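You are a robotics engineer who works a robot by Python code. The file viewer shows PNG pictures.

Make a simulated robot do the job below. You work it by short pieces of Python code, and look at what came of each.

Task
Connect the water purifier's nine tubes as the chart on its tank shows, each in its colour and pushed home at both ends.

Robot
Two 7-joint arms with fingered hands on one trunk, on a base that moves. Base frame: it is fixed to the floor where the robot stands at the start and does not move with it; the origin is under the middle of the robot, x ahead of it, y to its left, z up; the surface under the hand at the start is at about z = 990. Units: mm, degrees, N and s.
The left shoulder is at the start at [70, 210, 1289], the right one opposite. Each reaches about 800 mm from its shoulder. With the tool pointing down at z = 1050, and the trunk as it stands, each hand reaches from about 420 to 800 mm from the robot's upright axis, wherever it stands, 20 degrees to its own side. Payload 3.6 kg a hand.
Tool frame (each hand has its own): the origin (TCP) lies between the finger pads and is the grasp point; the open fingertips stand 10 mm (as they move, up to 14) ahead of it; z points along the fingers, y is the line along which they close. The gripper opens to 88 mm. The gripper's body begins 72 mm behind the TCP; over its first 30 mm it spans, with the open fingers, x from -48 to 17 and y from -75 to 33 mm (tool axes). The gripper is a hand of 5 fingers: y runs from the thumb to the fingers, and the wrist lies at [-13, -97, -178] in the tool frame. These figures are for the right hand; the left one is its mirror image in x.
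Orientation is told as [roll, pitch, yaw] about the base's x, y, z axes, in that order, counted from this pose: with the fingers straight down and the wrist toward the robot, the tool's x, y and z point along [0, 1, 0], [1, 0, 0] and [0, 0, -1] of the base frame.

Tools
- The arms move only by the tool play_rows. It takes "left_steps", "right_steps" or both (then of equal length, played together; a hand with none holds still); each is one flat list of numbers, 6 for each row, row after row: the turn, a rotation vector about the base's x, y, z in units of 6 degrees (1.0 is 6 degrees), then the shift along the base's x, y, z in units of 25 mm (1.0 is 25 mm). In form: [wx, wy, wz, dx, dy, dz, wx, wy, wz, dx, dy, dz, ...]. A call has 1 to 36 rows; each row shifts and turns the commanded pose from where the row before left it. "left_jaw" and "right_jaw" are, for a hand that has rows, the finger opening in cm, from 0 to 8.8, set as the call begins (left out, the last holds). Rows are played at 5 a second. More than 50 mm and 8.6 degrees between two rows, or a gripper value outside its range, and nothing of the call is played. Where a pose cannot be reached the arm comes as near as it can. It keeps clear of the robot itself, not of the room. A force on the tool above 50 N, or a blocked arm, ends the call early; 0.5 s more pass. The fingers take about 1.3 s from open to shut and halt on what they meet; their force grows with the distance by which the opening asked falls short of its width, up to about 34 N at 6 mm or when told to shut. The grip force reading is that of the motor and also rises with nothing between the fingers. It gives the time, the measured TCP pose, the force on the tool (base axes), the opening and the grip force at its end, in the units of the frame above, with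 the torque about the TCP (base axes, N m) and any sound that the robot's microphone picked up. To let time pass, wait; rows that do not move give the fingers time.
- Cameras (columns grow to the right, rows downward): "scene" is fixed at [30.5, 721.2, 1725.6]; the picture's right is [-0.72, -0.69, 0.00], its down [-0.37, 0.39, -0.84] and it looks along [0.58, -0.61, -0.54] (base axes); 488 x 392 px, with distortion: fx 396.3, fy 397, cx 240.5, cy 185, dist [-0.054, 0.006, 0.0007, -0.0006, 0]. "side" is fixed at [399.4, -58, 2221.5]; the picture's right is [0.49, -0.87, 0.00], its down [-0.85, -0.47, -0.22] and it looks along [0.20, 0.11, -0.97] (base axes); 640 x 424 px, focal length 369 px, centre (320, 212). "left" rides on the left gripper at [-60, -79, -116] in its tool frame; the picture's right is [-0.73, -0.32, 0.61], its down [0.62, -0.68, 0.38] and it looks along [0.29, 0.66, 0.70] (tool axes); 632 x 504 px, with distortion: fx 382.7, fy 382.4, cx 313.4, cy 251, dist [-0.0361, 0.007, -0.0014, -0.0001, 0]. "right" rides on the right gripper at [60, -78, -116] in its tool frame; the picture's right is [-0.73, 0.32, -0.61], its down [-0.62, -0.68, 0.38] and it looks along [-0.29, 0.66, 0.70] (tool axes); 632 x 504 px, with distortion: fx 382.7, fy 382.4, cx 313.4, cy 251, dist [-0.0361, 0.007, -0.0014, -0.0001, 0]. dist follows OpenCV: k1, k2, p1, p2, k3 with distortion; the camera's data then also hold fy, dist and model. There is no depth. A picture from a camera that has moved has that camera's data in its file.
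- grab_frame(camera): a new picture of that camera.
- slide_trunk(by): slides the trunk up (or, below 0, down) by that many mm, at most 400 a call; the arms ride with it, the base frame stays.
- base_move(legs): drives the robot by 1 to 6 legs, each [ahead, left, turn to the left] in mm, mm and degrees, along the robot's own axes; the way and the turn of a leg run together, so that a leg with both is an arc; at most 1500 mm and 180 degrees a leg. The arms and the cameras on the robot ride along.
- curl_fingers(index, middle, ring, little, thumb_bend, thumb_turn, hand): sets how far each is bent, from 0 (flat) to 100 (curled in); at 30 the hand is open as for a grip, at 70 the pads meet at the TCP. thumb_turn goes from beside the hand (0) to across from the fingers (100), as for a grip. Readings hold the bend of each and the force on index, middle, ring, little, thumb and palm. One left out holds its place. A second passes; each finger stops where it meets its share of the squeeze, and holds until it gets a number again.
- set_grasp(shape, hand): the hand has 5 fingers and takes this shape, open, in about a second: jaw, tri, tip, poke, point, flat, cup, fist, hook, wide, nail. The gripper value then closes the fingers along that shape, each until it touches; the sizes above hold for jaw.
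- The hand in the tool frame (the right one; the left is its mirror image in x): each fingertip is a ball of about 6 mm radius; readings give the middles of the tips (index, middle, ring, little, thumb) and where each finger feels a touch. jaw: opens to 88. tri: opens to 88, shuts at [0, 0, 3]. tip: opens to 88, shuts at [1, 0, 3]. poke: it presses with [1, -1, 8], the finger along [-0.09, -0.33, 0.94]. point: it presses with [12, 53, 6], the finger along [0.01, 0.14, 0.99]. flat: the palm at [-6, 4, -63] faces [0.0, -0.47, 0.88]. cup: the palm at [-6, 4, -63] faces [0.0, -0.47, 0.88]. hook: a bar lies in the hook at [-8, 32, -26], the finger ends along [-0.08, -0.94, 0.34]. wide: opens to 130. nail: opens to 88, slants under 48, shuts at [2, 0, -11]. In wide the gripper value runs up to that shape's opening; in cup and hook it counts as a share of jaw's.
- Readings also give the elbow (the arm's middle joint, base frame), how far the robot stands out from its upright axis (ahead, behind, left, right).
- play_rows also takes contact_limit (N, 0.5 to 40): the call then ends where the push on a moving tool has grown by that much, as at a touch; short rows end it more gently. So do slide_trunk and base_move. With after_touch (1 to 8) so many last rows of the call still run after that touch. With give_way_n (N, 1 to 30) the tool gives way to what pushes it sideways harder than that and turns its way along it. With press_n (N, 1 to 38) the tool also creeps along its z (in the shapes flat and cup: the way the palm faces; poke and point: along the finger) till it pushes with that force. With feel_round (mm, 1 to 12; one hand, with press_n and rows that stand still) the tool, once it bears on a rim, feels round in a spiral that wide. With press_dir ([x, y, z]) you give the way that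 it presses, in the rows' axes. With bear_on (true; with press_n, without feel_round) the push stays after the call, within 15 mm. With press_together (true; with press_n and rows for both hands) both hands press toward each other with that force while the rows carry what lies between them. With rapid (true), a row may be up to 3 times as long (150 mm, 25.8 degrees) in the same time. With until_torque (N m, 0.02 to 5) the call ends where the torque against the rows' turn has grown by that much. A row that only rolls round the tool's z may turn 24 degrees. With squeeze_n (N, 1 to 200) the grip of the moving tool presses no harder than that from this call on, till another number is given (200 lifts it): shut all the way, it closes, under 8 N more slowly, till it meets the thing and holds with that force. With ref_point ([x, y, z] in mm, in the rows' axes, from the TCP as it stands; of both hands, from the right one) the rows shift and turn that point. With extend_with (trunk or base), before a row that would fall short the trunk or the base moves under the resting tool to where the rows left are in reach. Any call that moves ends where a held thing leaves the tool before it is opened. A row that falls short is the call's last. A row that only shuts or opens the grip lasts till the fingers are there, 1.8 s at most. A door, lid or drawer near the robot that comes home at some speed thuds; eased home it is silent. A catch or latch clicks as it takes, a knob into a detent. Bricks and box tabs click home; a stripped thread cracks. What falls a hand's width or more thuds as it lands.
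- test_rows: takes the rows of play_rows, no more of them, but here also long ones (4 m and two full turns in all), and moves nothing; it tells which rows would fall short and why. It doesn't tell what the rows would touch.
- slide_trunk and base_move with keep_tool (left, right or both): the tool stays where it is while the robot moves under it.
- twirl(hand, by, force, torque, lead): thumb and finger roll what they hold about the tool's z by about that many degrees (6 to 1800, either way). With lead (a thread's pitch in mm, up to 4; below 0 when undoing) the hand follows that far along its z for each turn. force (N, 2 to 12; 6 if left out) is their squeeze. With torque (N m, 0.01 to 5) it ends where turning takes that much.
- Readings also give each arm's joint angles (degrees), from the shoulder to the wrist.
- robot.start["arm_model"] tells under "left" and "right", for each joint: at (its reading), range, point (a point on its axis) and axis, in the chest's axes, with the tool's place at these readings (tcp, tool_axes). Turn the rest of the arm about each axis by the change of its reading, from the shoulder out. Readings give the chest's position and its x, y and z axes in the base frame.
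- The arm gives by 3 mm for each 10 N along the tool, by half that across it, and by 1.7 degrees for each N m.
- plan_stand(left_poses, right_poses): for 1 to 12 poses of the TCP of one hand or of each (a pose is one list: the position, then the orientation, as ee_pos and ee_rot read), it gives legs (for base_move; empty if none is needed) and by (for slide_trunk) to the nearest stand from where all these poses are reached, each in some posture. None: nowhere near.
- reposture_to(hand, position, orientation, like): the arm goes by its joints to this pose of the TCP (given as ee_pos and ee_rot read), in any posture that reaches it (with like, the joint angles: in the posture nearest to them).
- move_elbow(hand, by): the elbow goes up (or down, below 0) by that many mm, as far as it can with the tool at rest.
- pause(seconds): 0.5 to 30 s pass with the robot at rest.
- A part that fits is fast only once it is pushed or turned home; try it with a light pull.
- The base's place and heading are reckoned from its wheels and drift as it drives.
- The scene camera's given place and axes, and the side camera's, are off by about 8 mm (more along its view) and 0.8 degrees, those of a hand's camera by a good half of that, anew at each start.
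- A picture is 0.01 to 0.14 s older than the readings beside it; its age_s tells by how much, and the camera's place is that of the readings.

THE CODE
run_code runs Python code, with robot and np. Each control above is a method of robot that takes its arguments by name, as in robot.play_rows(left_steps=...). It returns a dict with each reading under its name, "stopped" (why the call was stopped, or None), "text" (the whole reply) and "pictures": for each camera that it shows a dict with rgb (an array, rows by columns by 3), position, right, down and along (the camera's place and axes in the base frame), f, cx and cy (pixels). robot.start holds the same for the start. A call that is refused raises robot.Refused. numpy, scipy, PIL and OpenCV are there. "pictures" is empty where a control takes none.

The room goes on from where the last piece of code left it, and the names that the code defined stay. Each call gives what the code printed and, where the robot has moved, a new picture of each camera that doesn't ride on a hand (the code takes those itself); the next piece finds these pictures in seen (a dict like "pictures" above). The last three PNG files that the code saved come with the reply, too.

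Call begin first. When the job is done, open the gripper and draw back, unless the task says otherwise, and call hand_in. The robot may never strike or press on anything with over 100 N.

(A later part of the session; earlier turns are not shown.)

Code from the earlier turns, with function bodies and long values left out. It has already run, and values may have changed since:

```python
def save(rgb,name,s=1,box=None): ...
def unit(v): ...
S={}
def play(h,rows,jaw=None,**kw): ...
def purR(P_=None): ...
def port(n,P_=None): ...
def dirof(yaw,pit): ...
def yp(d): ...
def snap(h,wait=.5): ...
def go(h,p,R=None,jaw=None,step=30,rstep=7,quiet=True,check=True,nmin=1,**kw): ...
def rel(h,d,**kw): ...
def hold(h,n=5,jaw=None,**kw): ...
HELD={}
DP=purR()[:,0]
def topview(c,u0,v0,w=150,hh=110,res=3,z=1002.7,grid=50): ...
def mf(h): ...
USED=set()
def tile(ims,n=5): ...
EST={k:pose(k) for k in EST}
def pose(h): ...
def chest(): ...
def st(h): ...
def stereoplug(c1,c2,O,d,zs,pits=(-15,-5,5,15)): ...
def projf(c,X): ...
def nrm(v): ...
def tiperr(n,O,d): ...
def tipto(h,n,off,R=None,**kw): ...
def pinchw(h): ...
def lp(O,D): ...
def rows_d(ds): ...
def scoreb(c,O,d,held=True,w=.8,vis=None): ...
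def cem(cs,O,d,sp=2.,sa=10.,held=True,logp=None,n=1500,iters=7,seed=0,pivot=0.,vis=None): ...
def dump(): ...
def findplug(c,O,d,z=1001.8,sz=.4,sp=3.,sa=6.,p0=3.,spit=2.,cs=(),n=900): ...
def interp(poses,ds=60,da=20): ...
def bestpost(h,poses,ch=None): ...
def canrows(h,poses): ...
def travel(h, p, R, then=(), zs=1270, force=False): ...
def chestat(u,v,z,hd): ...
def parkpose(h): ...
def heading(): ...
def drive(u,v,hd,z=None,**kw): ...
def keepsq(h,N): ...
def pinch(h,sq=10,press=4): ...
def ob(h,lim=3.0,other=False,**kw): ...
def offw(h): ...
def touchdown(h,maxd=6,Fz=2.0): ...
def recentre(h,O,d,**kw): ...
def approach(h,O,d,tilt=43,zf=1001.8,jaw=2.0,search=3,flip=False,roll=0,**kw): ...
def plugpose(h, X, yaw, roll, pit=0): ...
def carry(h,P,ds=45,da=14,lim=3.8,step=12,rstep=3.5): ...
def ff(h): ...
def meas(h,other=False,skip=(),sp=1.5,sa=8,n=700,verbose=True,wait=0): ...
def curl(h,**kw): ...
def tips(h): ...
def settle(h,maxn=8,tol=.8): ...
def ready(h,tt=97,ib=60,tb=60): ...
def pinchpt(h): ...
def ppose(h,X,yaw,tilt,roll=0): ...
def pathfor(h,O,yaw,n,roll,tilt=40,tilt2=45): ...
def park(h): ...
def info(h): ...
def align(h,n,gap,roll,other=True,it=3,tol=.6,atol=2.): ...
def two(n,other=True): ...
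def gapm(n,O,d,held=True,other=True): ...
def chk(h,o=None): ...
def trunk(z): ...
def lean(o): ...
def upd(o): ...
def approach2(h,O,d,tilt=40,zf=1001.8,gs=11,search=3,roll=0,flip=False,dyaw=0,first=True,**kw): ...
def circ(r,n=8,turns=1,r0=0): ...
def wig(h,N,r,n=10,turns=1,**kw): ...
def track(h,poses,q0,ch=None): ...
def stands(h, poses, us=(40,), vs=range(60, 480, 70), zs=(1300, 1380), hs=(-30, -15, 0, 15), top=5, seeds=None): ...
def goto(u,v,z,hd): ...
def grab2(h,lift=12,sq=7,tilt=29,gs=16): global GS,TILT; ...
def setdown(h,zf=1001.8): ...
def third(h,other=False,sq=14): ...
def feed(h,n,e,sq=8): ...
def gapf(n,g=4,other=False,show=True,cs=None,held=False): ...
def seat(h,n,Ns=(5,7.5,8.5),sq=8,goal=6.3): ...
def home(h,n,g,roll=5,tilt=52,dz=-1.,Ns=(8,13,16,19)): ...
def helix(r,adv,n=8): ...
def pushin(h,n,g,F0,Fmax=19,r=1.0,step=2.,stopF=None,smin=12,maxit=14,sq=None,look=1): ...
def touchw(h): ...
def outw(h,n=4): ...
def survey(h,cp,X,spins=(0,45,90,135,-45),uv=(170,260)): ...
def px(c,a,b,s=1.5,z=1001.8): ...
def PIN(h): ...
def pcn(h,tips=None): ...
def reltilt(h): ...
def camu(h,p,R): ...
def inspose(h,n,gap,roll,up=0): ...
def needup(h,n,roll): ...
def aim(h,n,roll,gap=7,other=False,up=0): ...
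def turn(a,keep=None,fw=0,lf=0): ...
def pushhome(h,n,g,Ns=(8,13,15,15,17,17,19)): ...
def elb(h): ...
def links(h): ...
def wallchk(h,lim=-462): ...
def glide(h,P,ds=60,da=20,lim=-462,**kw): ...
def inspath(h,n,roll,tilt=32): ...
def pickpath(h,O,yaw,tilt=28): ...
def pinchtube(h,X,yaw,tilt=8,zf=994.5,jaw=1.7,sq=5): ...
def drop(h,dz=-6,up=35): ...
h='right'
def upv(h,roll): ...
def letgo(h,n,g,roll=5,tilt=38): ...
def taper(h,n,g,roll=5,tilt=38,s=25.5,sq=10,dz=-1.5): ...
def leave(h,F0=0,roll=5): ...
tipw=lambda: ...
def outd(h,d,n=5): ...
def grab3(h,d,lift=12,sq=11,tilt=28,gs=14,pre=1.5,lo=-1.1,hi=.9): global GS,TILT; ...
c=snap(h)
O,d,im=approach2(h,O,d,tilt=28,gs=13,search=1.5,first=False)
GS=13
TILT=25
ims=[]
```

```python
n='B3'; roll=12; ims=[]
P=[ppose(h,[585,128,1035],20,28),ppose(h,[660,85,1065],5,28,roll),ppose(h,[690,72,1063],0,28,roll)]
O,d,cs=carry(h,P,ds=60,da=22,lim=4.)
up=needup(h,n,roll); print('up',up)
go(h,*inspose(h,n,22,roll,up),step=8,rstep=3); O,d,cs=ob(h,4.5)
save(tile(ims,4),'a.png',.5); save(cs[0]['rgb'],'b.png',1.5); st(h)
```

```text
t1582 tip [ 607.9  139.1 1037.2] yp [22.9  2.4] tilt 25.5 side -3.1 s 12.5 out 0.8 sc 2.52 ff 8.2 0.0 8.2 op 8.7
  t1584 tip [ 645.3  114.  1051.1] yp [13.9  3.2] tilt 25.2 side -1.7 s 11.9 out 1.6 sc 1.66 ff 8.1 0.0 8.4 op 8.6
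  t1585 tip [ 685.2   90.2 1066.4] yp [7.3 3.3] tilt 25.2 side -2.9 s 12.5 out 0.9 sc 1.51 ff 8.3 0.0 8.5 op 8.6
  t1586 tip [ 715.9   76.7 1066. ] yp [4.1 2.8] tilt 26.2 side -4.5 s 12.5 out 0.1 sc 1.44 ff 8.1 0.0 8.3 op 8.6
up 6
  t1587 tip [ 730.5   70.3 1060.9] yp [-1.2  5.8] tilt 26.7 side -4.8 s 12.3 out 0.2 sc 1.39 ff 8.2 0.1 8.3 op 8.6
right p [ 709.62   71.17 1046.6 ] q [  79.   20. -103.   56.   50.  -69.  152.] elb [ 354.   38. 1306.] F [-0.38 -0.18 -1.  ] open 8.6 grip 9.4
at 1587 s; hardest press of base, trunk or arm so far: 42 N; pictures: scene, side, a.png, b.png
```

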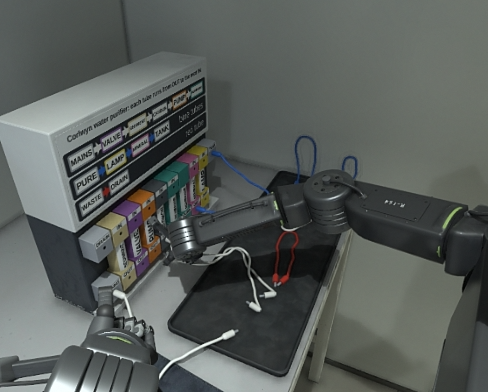

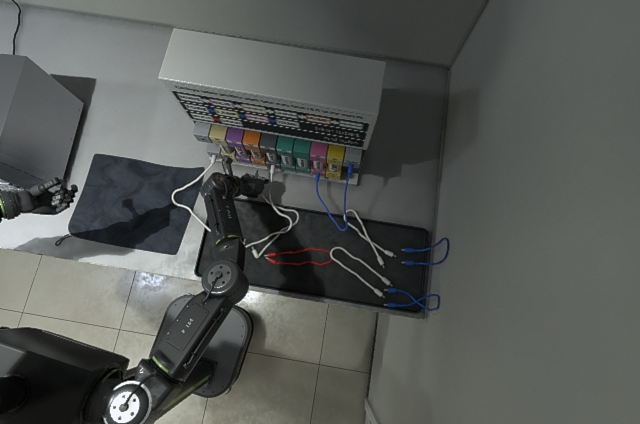

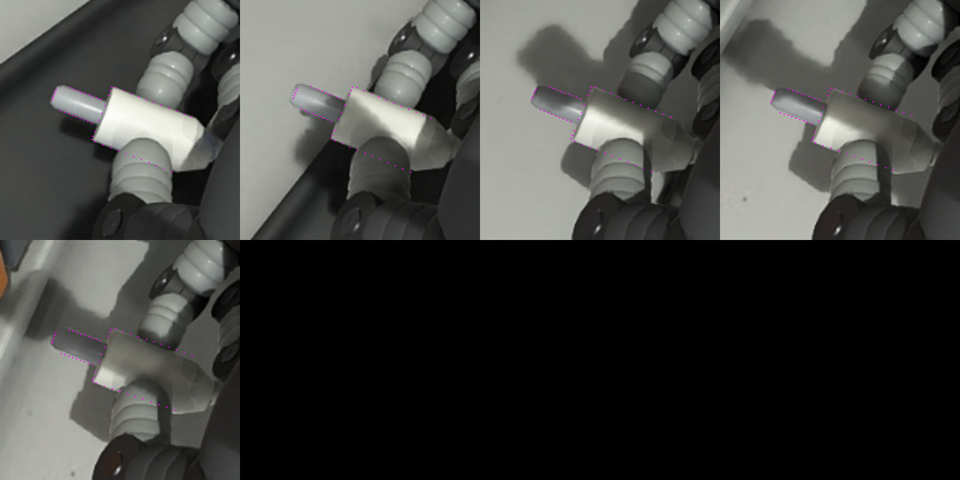

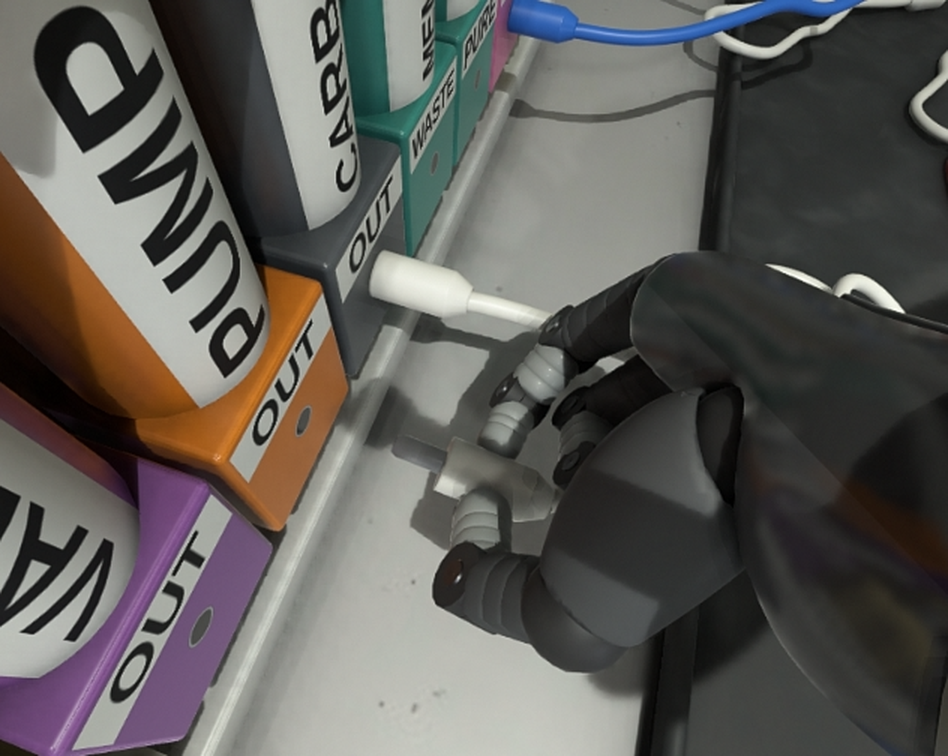

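```python
ims=[]
e=aim(h,n,roll,up=up)
adv=feed(h,n,e*[1,.6,.6],sq=10); print('adv',adv)
c=snap(h,0); save(c['rgb'],'b.png',1.5); info(h)
```

```text
t1589 tip [ 746.1   70.  1060.4] yp [-3.6  6.7] tilt 25.2 side -2.5 s 12.7 out 1.0 sc 1.35 ff 8.5 0.0 8.2 op 8.5
  aim [-7.8 -0.5 -0.2] [-2.2  0.7] cam u -35.6
   adv -0.6 [0.1 0.6 0.4]
   adv 0.8 [0.4 0.1 0.3]
   adv 2.2 [0.  0.3 0.3]
   adv 3.6 [-0.9  0.8  0.1]
   adv 5.0 [-2.5  0.5  0.4]
adv 5.0
   bend [74.0, 100.0] [50.0, 100.0] I [3.4, 8.5, -11.1] M [-7.2, -2.2, -49.2] T [1.1, -11.8, -12.0] ff [8.7, 0.1, 8.3] touch [[2.6, 5.2, -9.9], [0.3, -8.6, -11.2]]
at 1597 s; hardest press of base, trunk or arm so far: 42 N; pictures: scene, side, b.png
```

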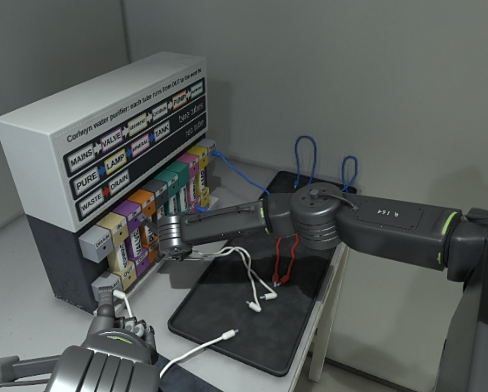

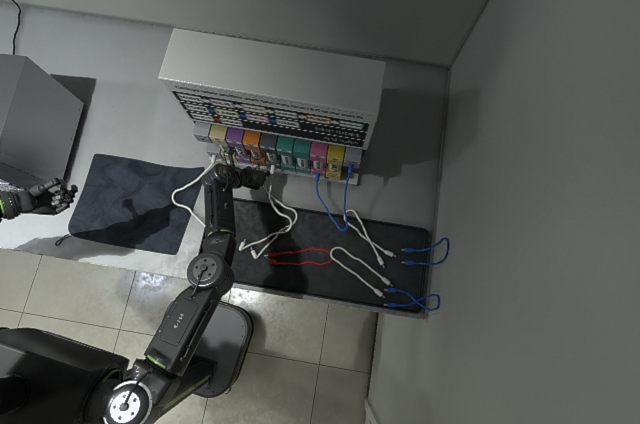

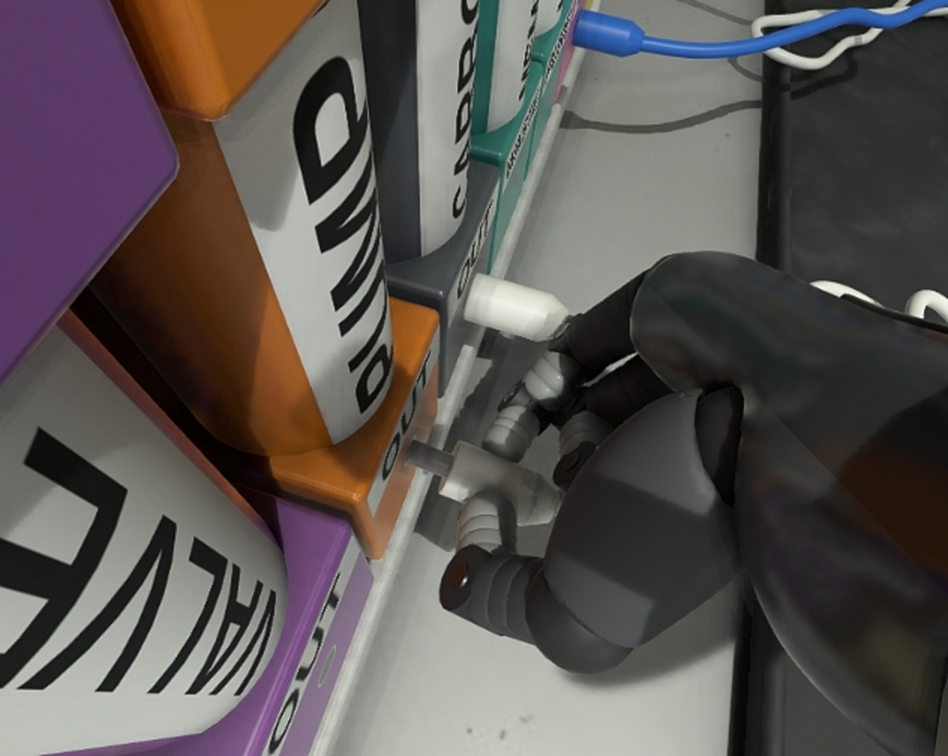

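```python
play(h,rows_d([[0,0,22*np.sin(np.radians(up))/3]]*3)+[[0]*6]*2)
g=seat(h,n,sq=10,goal=6.8); print(g); info(h)
c=snap(h,0); save(c['rgb'],'b.png',1.5); save(tile(ims,4),'a.png',.6)
```

```text
wig adv 0.7 F [-5.2 -0.4 -0.8] []
   gap 8.0 [-2.5  0. ] sc 1.93 s 10.2 ff 9.3 8.9
   wig adv 3.0 F [-6.5 -0.4  0.6] []
   gap 6.4 [-1.3  3.1] sc 2.03 s 9.9 ff 9.9 9.7
6.359148570638052
   bend [74.0, 100.0] [50.0, 100.0] I [2.9, 7.7, -10.5] M [-7.2, -2.2, -49.2] T [1.1, -11.8, -12.0] ff [9.9, 0.0, 9.7] touch [[2.1, 4.8, -9.0], [0.6, -9.0, -10.7]]
at 1604 s; hardest press of base, trunk or arm so far: 42 N; pictures: scene, side, b.png, a.png
```

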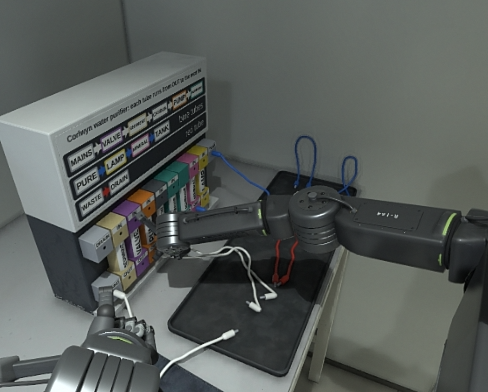

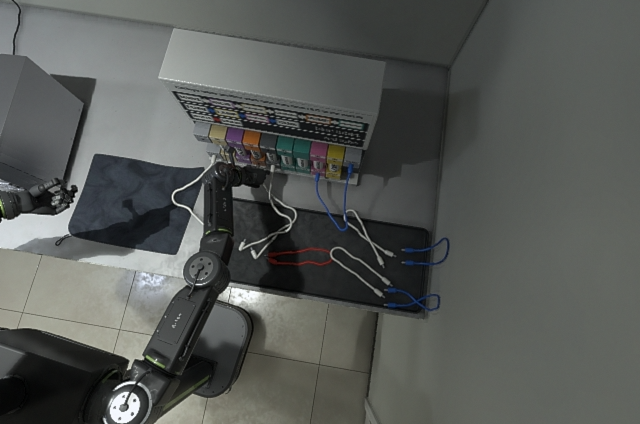

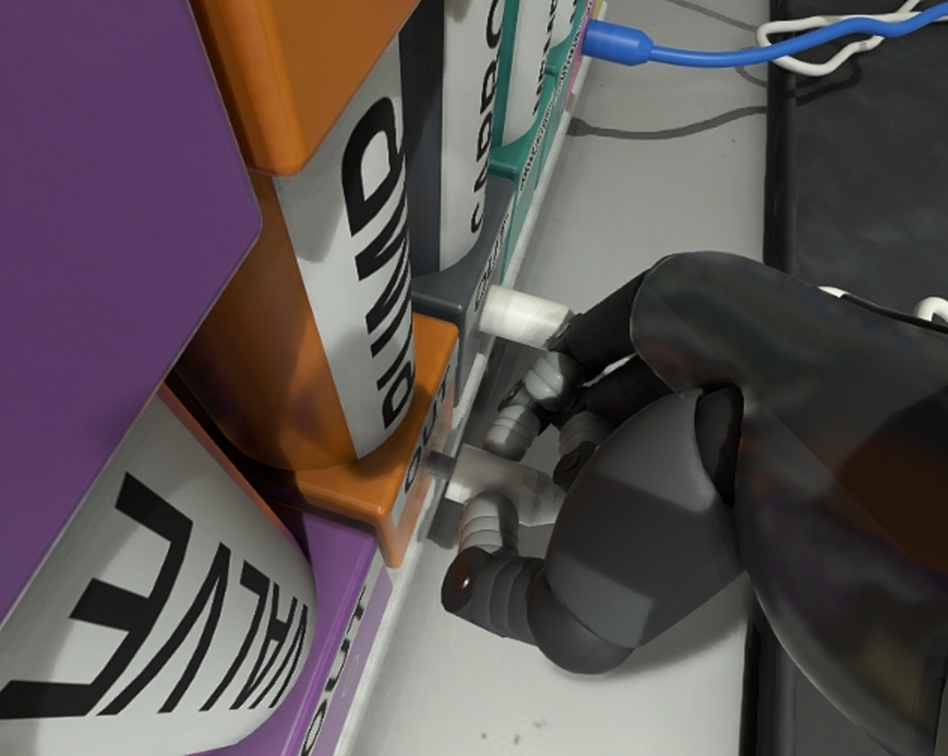

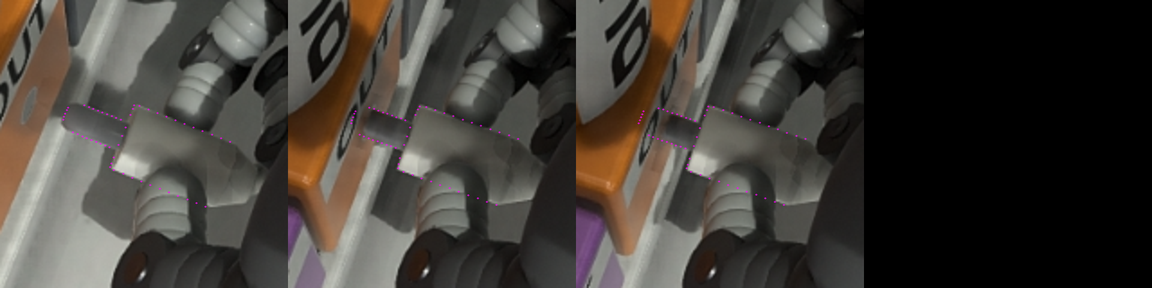

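```python
ims=[]
g=letgo(h,n,g,roll); print(g)
assert g<8.5
F0=taper(h,n,g,roll); g=gapf(n,g,held=True)
g,ok=pushhome(h,n,g)
c=snap(h,0); save(c['rgb'],'b.png',1.5); save(tile(ims,4),'a.png',.6)
```

```text
gap 6.6 [-0.3  2.1] sc 2.01 s 31.1 ff 0.0 0.0
6.628291810270245
   bend [74.0, 100.0] [50.0, 100.0] I [3.0, 7.9, -9.8] M [-6.4, -1.4, -49.2] T [1.3, -12.1, -10.5] ff [8.5, 0.1, 8.9] touch [[5.3, 4.2, -5.6], [5.7, -8.1, -7.0]]
   out 3.9497545923489996 F [-0.5 -0.2  0.3]
   bend [77.0, 100.0] [53.0, 100.0] I [3.5, 2.2, -11.0] M [-6.8, -1.6, -49.5] T [1.2, -5.8, -13.2] ff [6.9, 0.0, 4.1] touch [[6.3, 0.2, -11.7], [3.1, -3.0, -11.6]]
   out -3.707009092269691 F [-3.4 -0.8 -0.3]
   gap 4.9 [-0.2  1.6] sc 1.92 s 28.7 ff 6.9 4.1
   wig adv 0.4 F [-8.2 -0.8 -0.1] []
   gap 4.9 [0.3 3.1] sc 1.92 s 27.7 ff 15.8 0.1
   wig adv 6.9 F [-8.  -0.4 -2.9] []
   gap 5.1 [0.5 0.3] sc 1.42 s 20.3 ff 0.0 0.1
   wig adv 6.4 F [-13.   -1.   -4.1] []
   gap 5.4 [ 0.5 -0.6] sc 1.59 s 12.9 ff 0.1 0.0
NOT HOME B3 gap 5.4
at 1637 s; hardest press of base, trunk or arm so far: 42 N; pictures: scene, side, b.png, a.png
```

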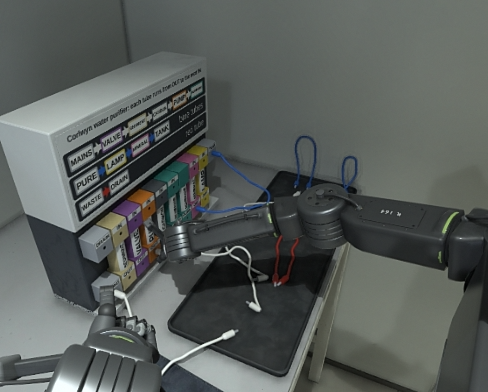

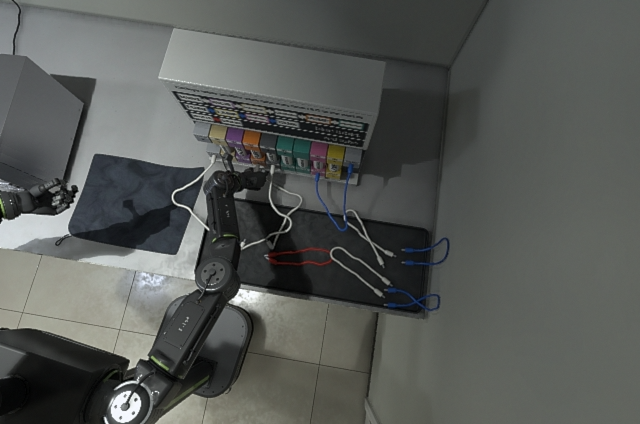

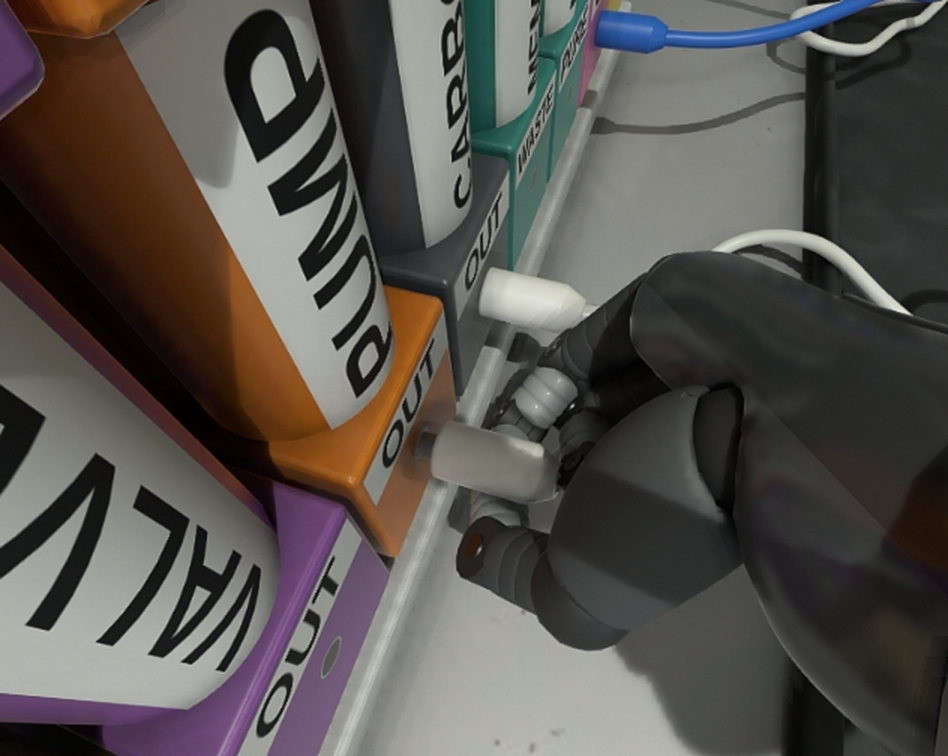

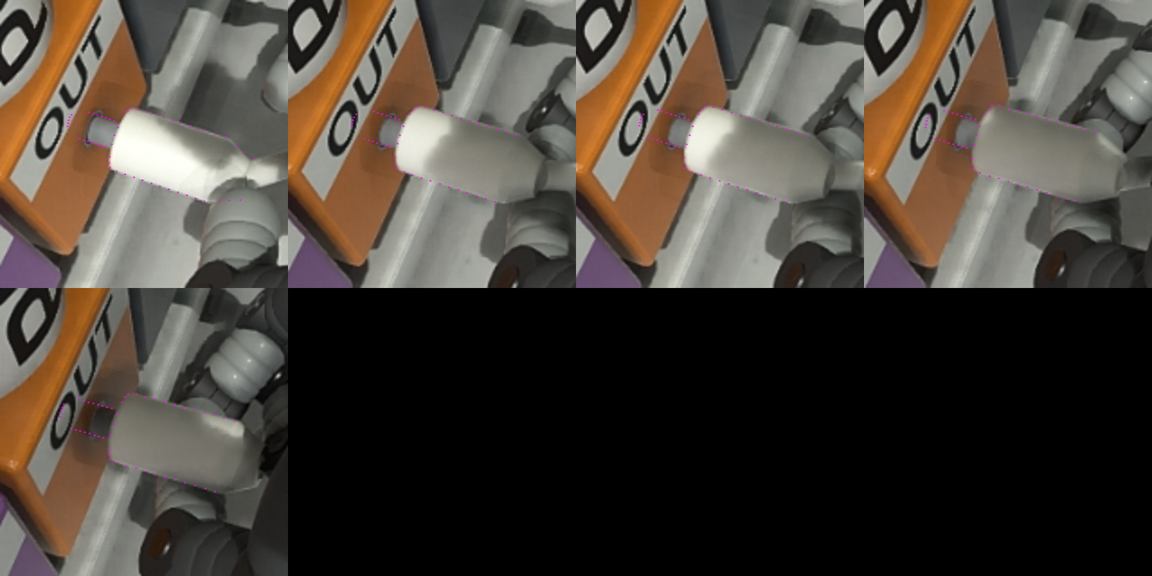

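```python
ims=[]
play(h,rows_d([-DP*1.5]*8)+[[0]*6]*2); print(np.round(mf(h),1))
hold(h,5,jaw=2.2,squeeze_n=20); EST[h]=pose(h)
p,R=ppose(h,port(n)-DP*(g+30),-1.4,38,roll); go(h,p+9*upv(h,roll),R,step=4,rstep=3,contact_limit=4); hold(h,2)
g=gapf(n,g)
def taper(h,n,g,roll=5,tilt=38,s=25.5,sq=10,dz=-2.,n_=2):
    U=upv(h,roll); O,d=S['plug']; X=O-d*s; X0=port(n)-DP*(g+s); X=(X+X0)/2+dz*U
    p,R=ppose(h,X,-1.4,tilt,roll); go(h,p,R,step=3,contact_limit=3)
    for k in range(n_):
        hold(h,3); F0=mf(h); hold(h,7,jaw=0,squeeze_n=sq); w=outw(h,6); hold(h,3); info(h); print('   out',w,'F',np.round(mf(h)-F0,1))
        if w is not None and -2.5<w<3.2 or k==n_-1: break
        hold(h,4,jaw=2.0); rel(h,-U*np.clip(((w if w is not None else 3)-.5)*.35,-2,2),step=2)
    return F0
F0=taper(h,n,g,roll,n_=1); g=gapf(n,g,held=True)
save(tile(ims,4),'a.png',.6)
```

```text
[ 2.3 -1.  -0.9]
   gap 6.2 [-0.6  2.6] sc 1.88 s 28.7 ff 0.0 0.0
   bend [75.0, 100.0] [50.0, 100.0] I [2.6, 4.7, -10.2] M [-8.2, -2.0, -48.8] T [0.5, -11.1, -11.6] ff [6.0, 0.0, 6.5] touch [[4.8, 2.7, -9.9], [3.8, -7.9, -11.5]]
   out -3.9548138922074156 F [-2.3 -1.2  0.2]
   gap 5.1 [-1.1 -0.3] sc 1.99 s 28.2 ff 6.0 6.5
at 1651 s; hardest press of base, trunk or arm so far: 42 N; pictures: scene, side, a.png
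```

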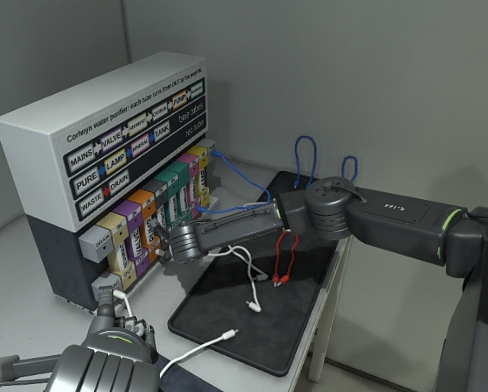

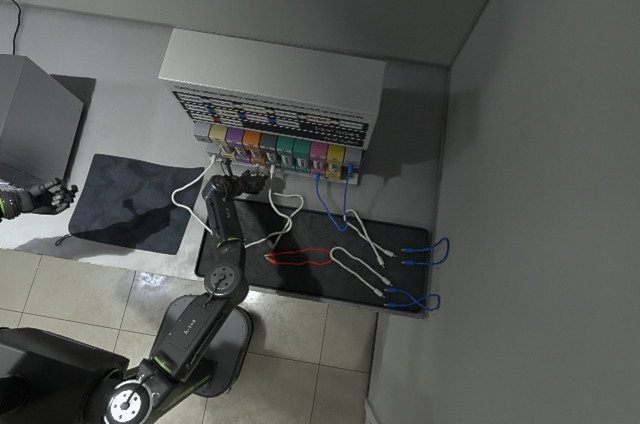

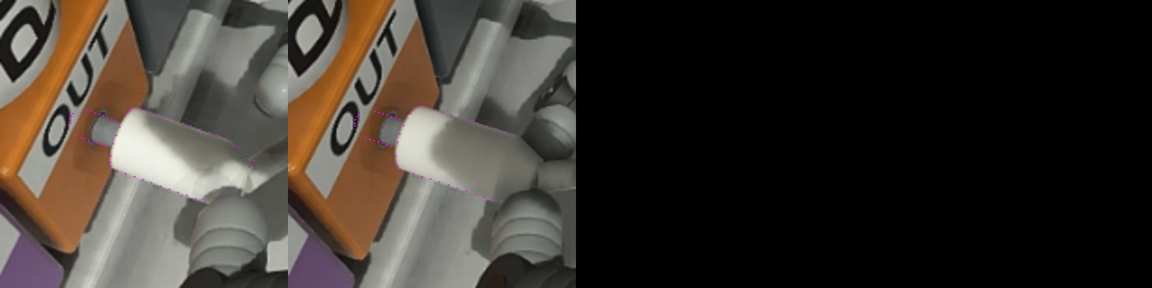

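```python
def retaper(h,roll,du,ds=0,sq=10):
    hold(h,4,jaw=1.9); rel(h,upv(h,roll)*du+DP*ds,step=1); hold(h,3); F0=mf(h); hold(h,7,jaw=0,squeeze_n=sq); w=outw(h,6); hold(h,3); info(h); print('   out',w,'F',np.round(mf(h)-F0,1)); return w,F0
w,F0=retaper(h,roll,1.0,.5); g=gapf(n,g,held=True)
save(tile(ims,4),'a.png',.6)
```

```text
bend [74.0, 100.0] [50.0, 100.0] I [3.4, 7.4, -10.4] M [-7.1, -2.0, -48.0] T [1.1, -12.2, -10.6] ff [7.8, 0.0, 8.3] touch [[5.3, 3.7, -8.3], [6.2, -7.3, -8.2]]
   out 0.3682780723751944 F [-1.7 -0.1  0.4]
   gap 5.4 [-1.8  1.4] sc 2.03 s 26.1 ff 7.8 8.3
at 1660 s; hardest press of base, trunk or arm so far: 42 N; pictures: scene, side, a.png
```

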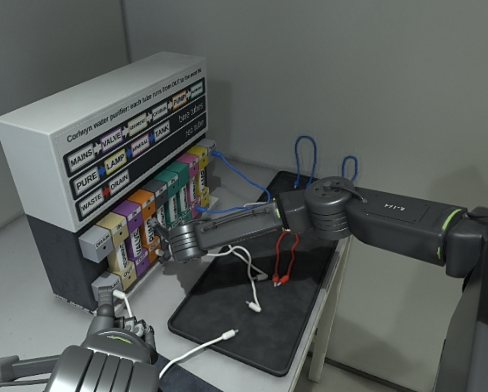

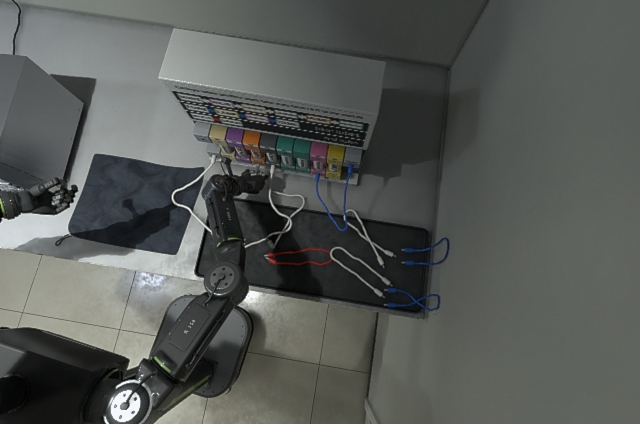

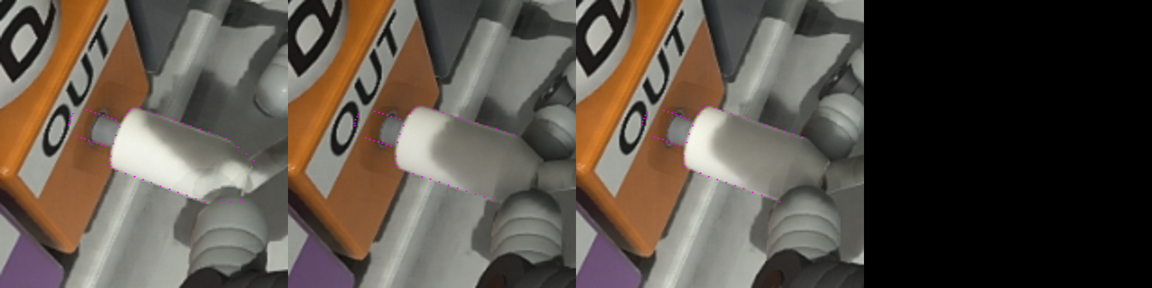

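```python
def pushhome(h,n,g,Ns=(9,13,15,15,17,17,19),roll=5):
    snapd=False
    for N in Ns:
        o=wig(h,N,1.2 if N<10 else 1.8,n=10,squeeze_n=12); snapd='snap' in str(o.get('heard','')); g=gapf(n,.5 if snapd else g,held=True); f=purR().T@mf(h); w=touchw(h); print('     out',w,o.get('heard'))
        if snapd or o['stopped'] or S['s']<17 or np.hypot(f[1],f[2])>4 or min(S[h+'_finger forces'][0],S[h+'_finger forces'][4])<2: break
        a=yp(purR().T@S['plug'][1]); lat=np.clip(np.radians(a)*30*.5,-.7,.7); play(h,rows_d([[0,lat[0],lat[1]]])+[[0]*6])
    print('HOME' if snapd else 'NOT HOME',n,'gap %.1f'%g)
    if snapd: USED.add(n)
    return g,snapd
ims=[]
g,ok=pushhome(h,n,g)
save(tile(ims,4),'a.png',.6); info(h)
```

```text
wig adv 1.7 F [-8.4 -1.6  0.2] []
   gap 4.2 [ 0.  -1.3] sc 1.98 s 25.1 ff 13.7 11.2
     out 0.007673320231981556 None
   wig adv 2.5 F [-11.7  -1.6   0.3] []
   gap 2.6 [0.9 3.6] sc 1.88 s 24.9 ff 15.7 12.9
     out 2.0763234945661306 None
HEARD snap
   wig adv 2.6 F [-14.2  -2.2   0.1] []
   gap -0.6 [-2.3 -3.6] sc 1.72 s 23.3 ff 15.8 13.1
     out 1.242901115486979 snap
HOME B3 gap -0.6
   bend [74.0, 100.0] [50.0, 100.0] I [4.3, 8.0, -10.0] M [-7.1, -2.0, -48.0] T [-1.7, -11.1, -11.9] ff [15.8, 0.1, 13.1] touch [[5.0, 3.7, -7.6], [2.1, -7.4, -9.5]]
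at 1671 s; hardest press of base, trunk or arm so far: 42 N; pictures: scene, side, a.png
```

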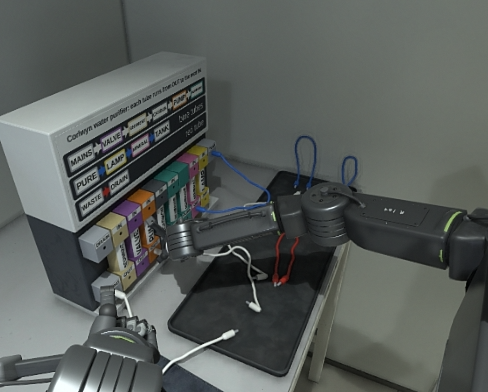

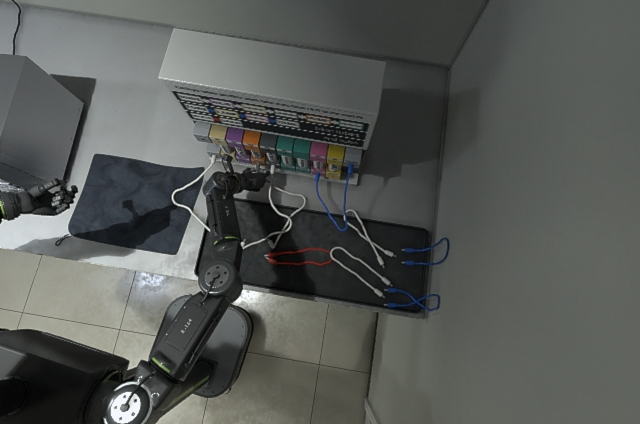

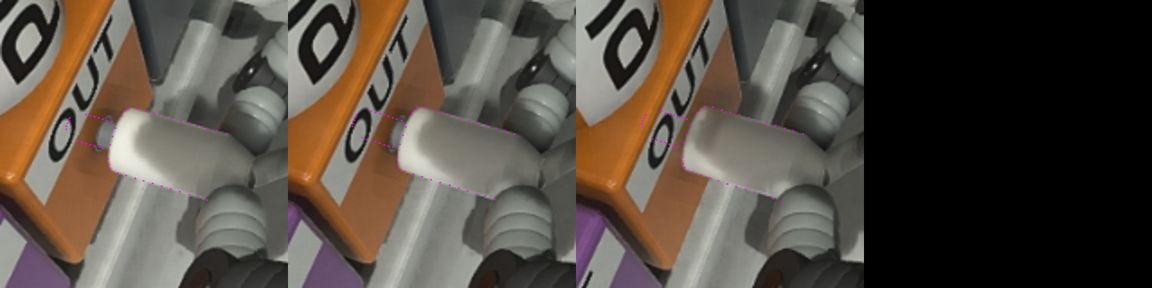

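```python
leave(h,F0,roll)
def taper(h,n,g,roll=5,tilt=38,s=25.,sq=10,dz=-1.5,n_=4):
    U=upv(h,roll); O,d=S['plug']; X=O-d*s; X0=port(n)-DP*(g+s); X=(X+X0)/2+dz*U
    p,R=ppose(h,X,-1.4,tilt,roll); go(h,p,R,step=3,contact_limit=3)
    for k in range(n_):
        hold(h,3); F0=mf(h); hold(h,7,jaw=0,squeeze_n=sq); w=outw(h,6); hold(h,3); info(h); print('   out',w,'F',np.round(mf(h)-F0,1))
        if w is not None and -1.5<w<3.2: return F0
        if k==n_-1: raise RuntimeError('taper grip off')
        hold(h,4,jaw=1.9); rel(h,-U*np.clip(((w if w is not None else 5)-.8)*.25,-1.5,1.5),step=1)
p,R=ppose(h,[640,70,1130],20,30,10); go(h,p,R,step=15)
c=survey(h,np.array([420,-60,1270.]),np.array([540,-50,1000.]),uv=(200,200))
save(c['rgb'],'a.png',1.5); save(topview(c,550,-40,w=220,hh=190,res=2.2),'b.png')
```

```text
at 1682 s; hardest press of base, trunk or arm so far: 42 N; pictures: scene, side, a.png, b.png
```

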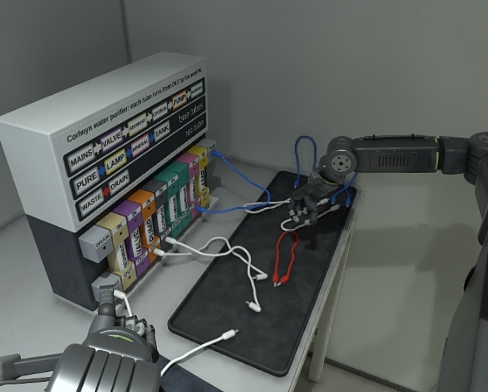

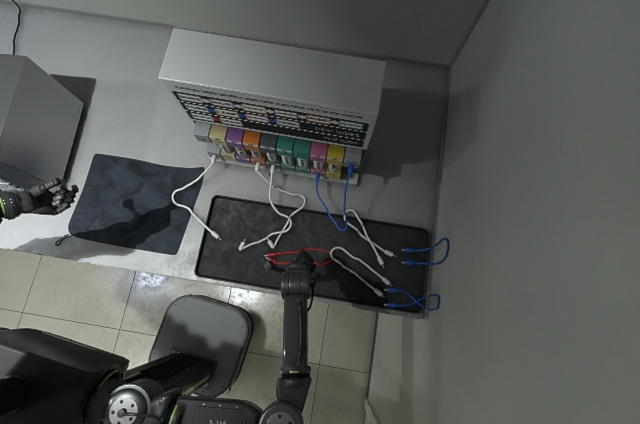

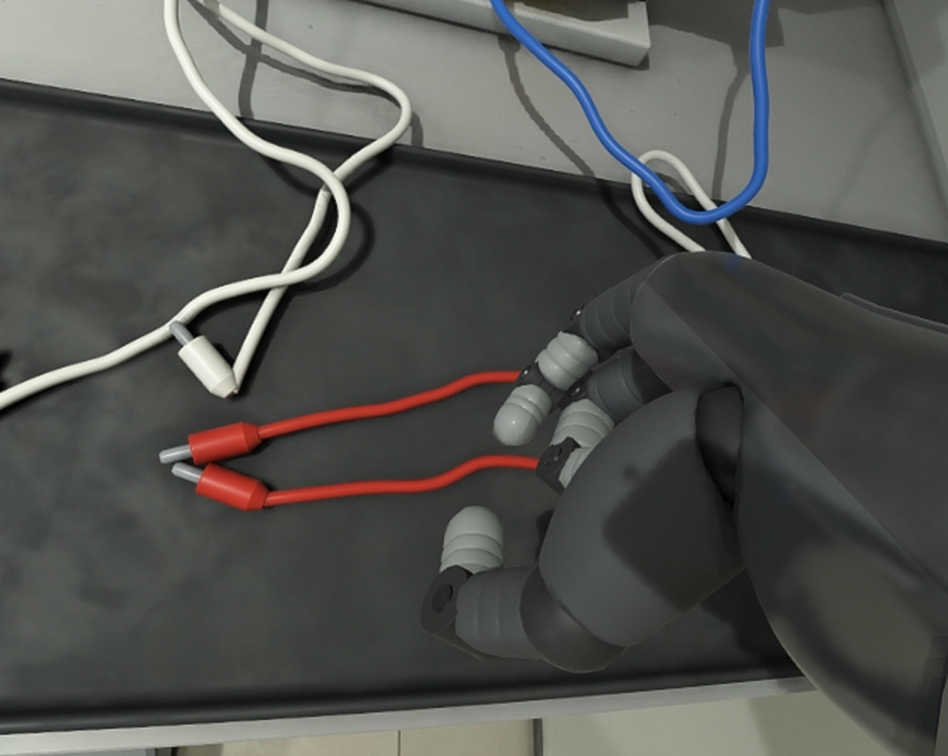

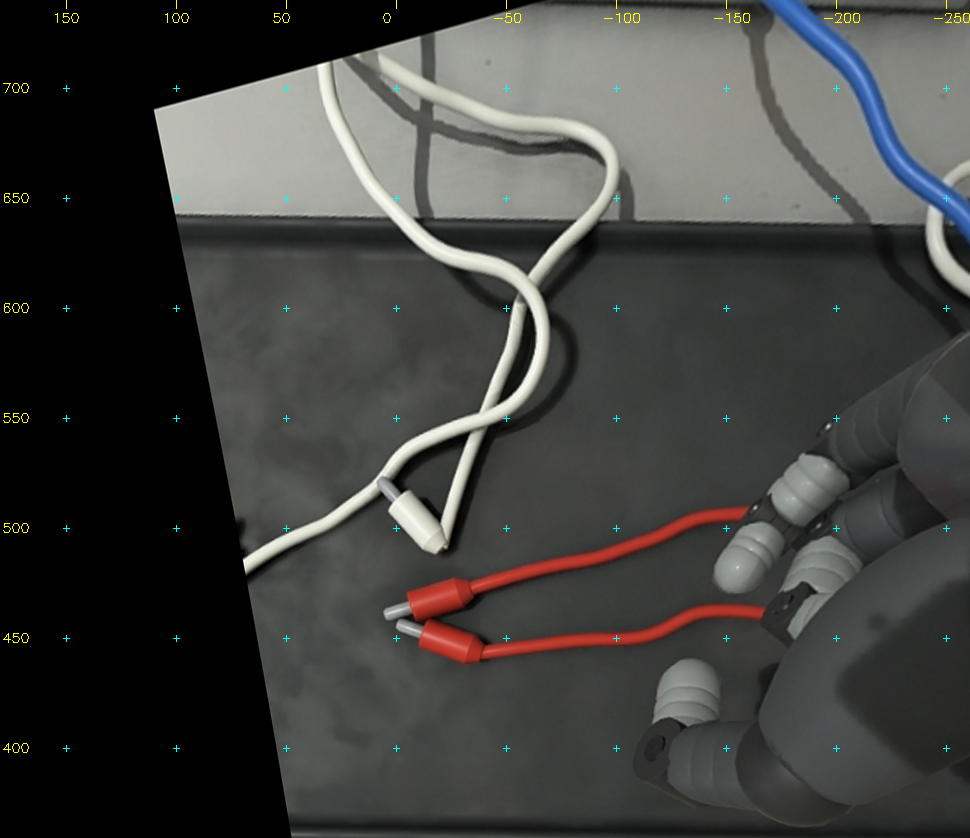

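```python
def sweep(h,A,B,yaw,z=1001.5,up=22,tilt=5):
    tipw=lambda: EST[h][0]+EST[h][1]@np.array(S[h+'_fingertips'][0])
    p,R=ppose(h,[A[0],A[1],z+up],yaw,tilt,-12); glide(h,[(p,R)]); snap(h)
    rel(h,np.array([A[0],A[1],z+9])-tipw(),step=6,contact_limit=3); rel(h,[0,0,-9],step=2.5,contact_limit=2.5); EST[h]=pose(h); print('tip',np.round(tipw(),1))
    rel(h,[B[0]-A[0],B[1]-A[1],0.3],step=5,contact_limit=4); EST[h]=pose(h); print('tip',np.round(tipw(),1))
    rel(h,[0,0,up],step=10)
upd(robot.set_grasp(shape='poke',hand=h)); EST[h]=pose(h)
for yw in (60,80,100,120):
    print(yw,canrows(h,[ppose(h,[460,-42,1060],yw,5,-12),ppose(h,[460,-42,1002],yw,5,-12),ppose(h,[395,-42,1002],yw,5,-12),ppose(h,[395,-42,1025],yw,5,-12)]))
```

```text
60 (True, 'every row is in reach')
80 (True, 'every row is in reach')
100 (True, 'every row is in reach')
120 (True, 'every row is in reach')
at 1684 s; hardest press of base, trunk or arm so far: 42 N; pictures: scene, side
```

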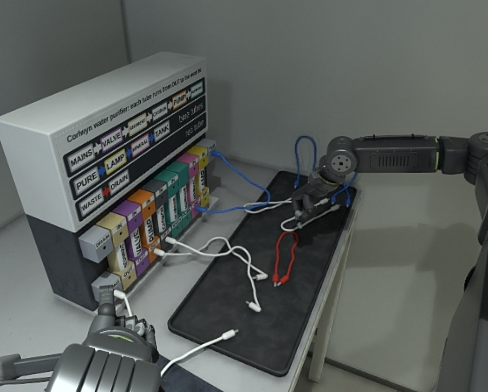

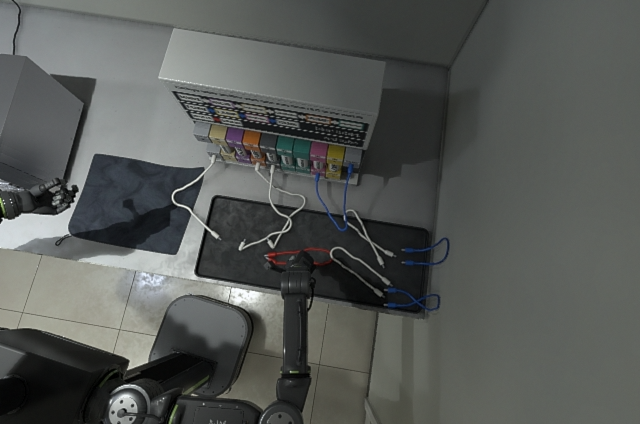

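```python
sweep(h,(459,-42),(398,-48),90)
sweep(h,(492,-48),(452,-52),90)
upd(robot.set_grasp(shape='nail',hand=h)); hold(h,5,jaw=2.0,squeeze_n=20); EST[h]=pose(h)
c=survey(h,np.array([400,-70,1200.]),np.array([460,-40,1000.]),uv=(190,220))
save(c['rgb'],'a.png',1.5); save(topview(c,480,-60,w=150,hh=130,res=3),'b.png')
```

```text
tip [ 458.   -43.4 1002.9]
tip [ 397.8  -48.  1002.1]
tip [ 492.7  -46.5 1000.8]
tip [ 451.5  -51.2 1000.6]
at 1711 s; hardest press of base, trunk or arm so far: 42 N; pictures: scene, side, a.png, b.png
```

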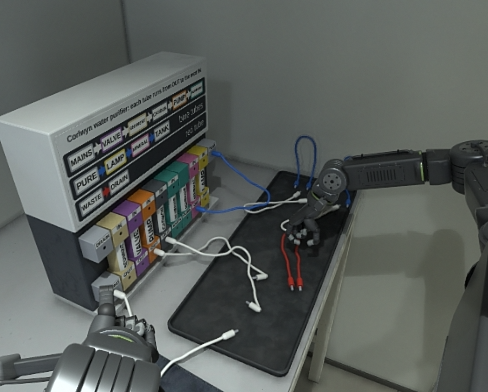

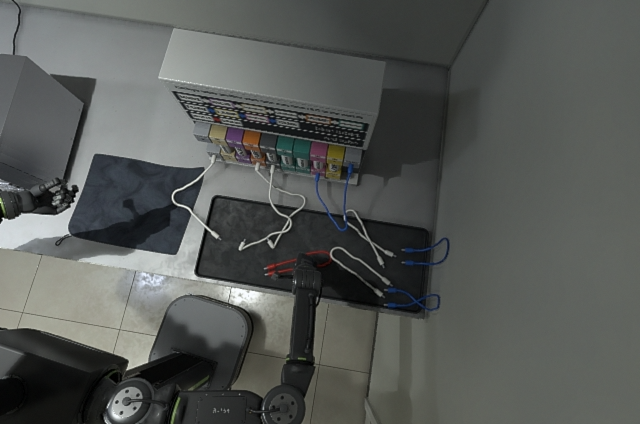

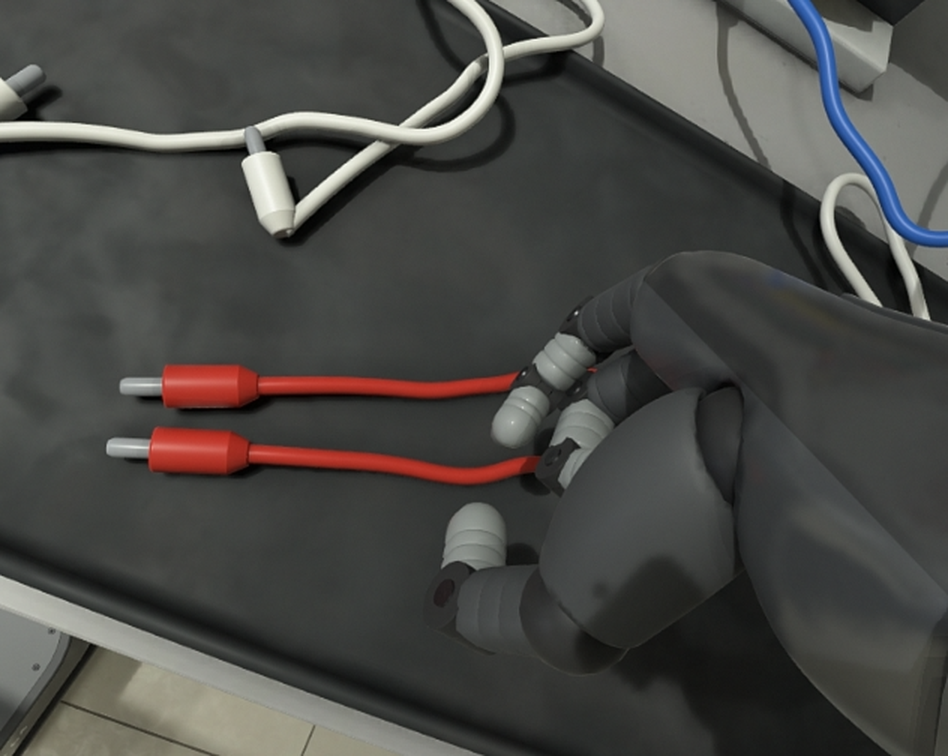

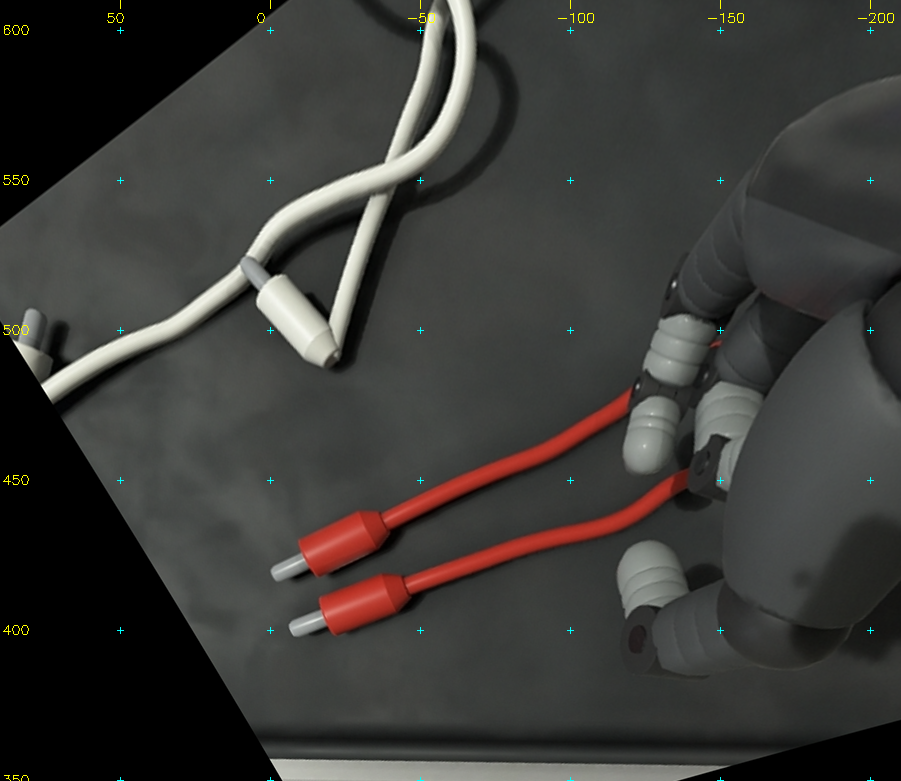

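```python
upd(robot.set_grasp(shape='poke',hand=h)); EST[h]=pose(h)
sweep(h,(411.5,-7),(462,-22),90)
upd(robot.set_grasp(shape='nail',hand=h)); hold(h,5,jaw=2.0,squeeze_n=20); EST[h]=pose(h)
c=survey(h,np.array([400,-70,1200.]),np.array([460,-40,1000.]),uv=(190,220))
save(c['rgb'],'a.png',1.5); save(topview(c,480,-60,w=150,hh=130,res=3),'b.png')
```

```text
tip [ 414.7   -7.8 1000.5]
tip [ 461.9  -19.5 1003. ]
at 1729 s; hardest press of base, trunk or arm so far: 42 N; pictures: scene, side, a.png, b.png
```

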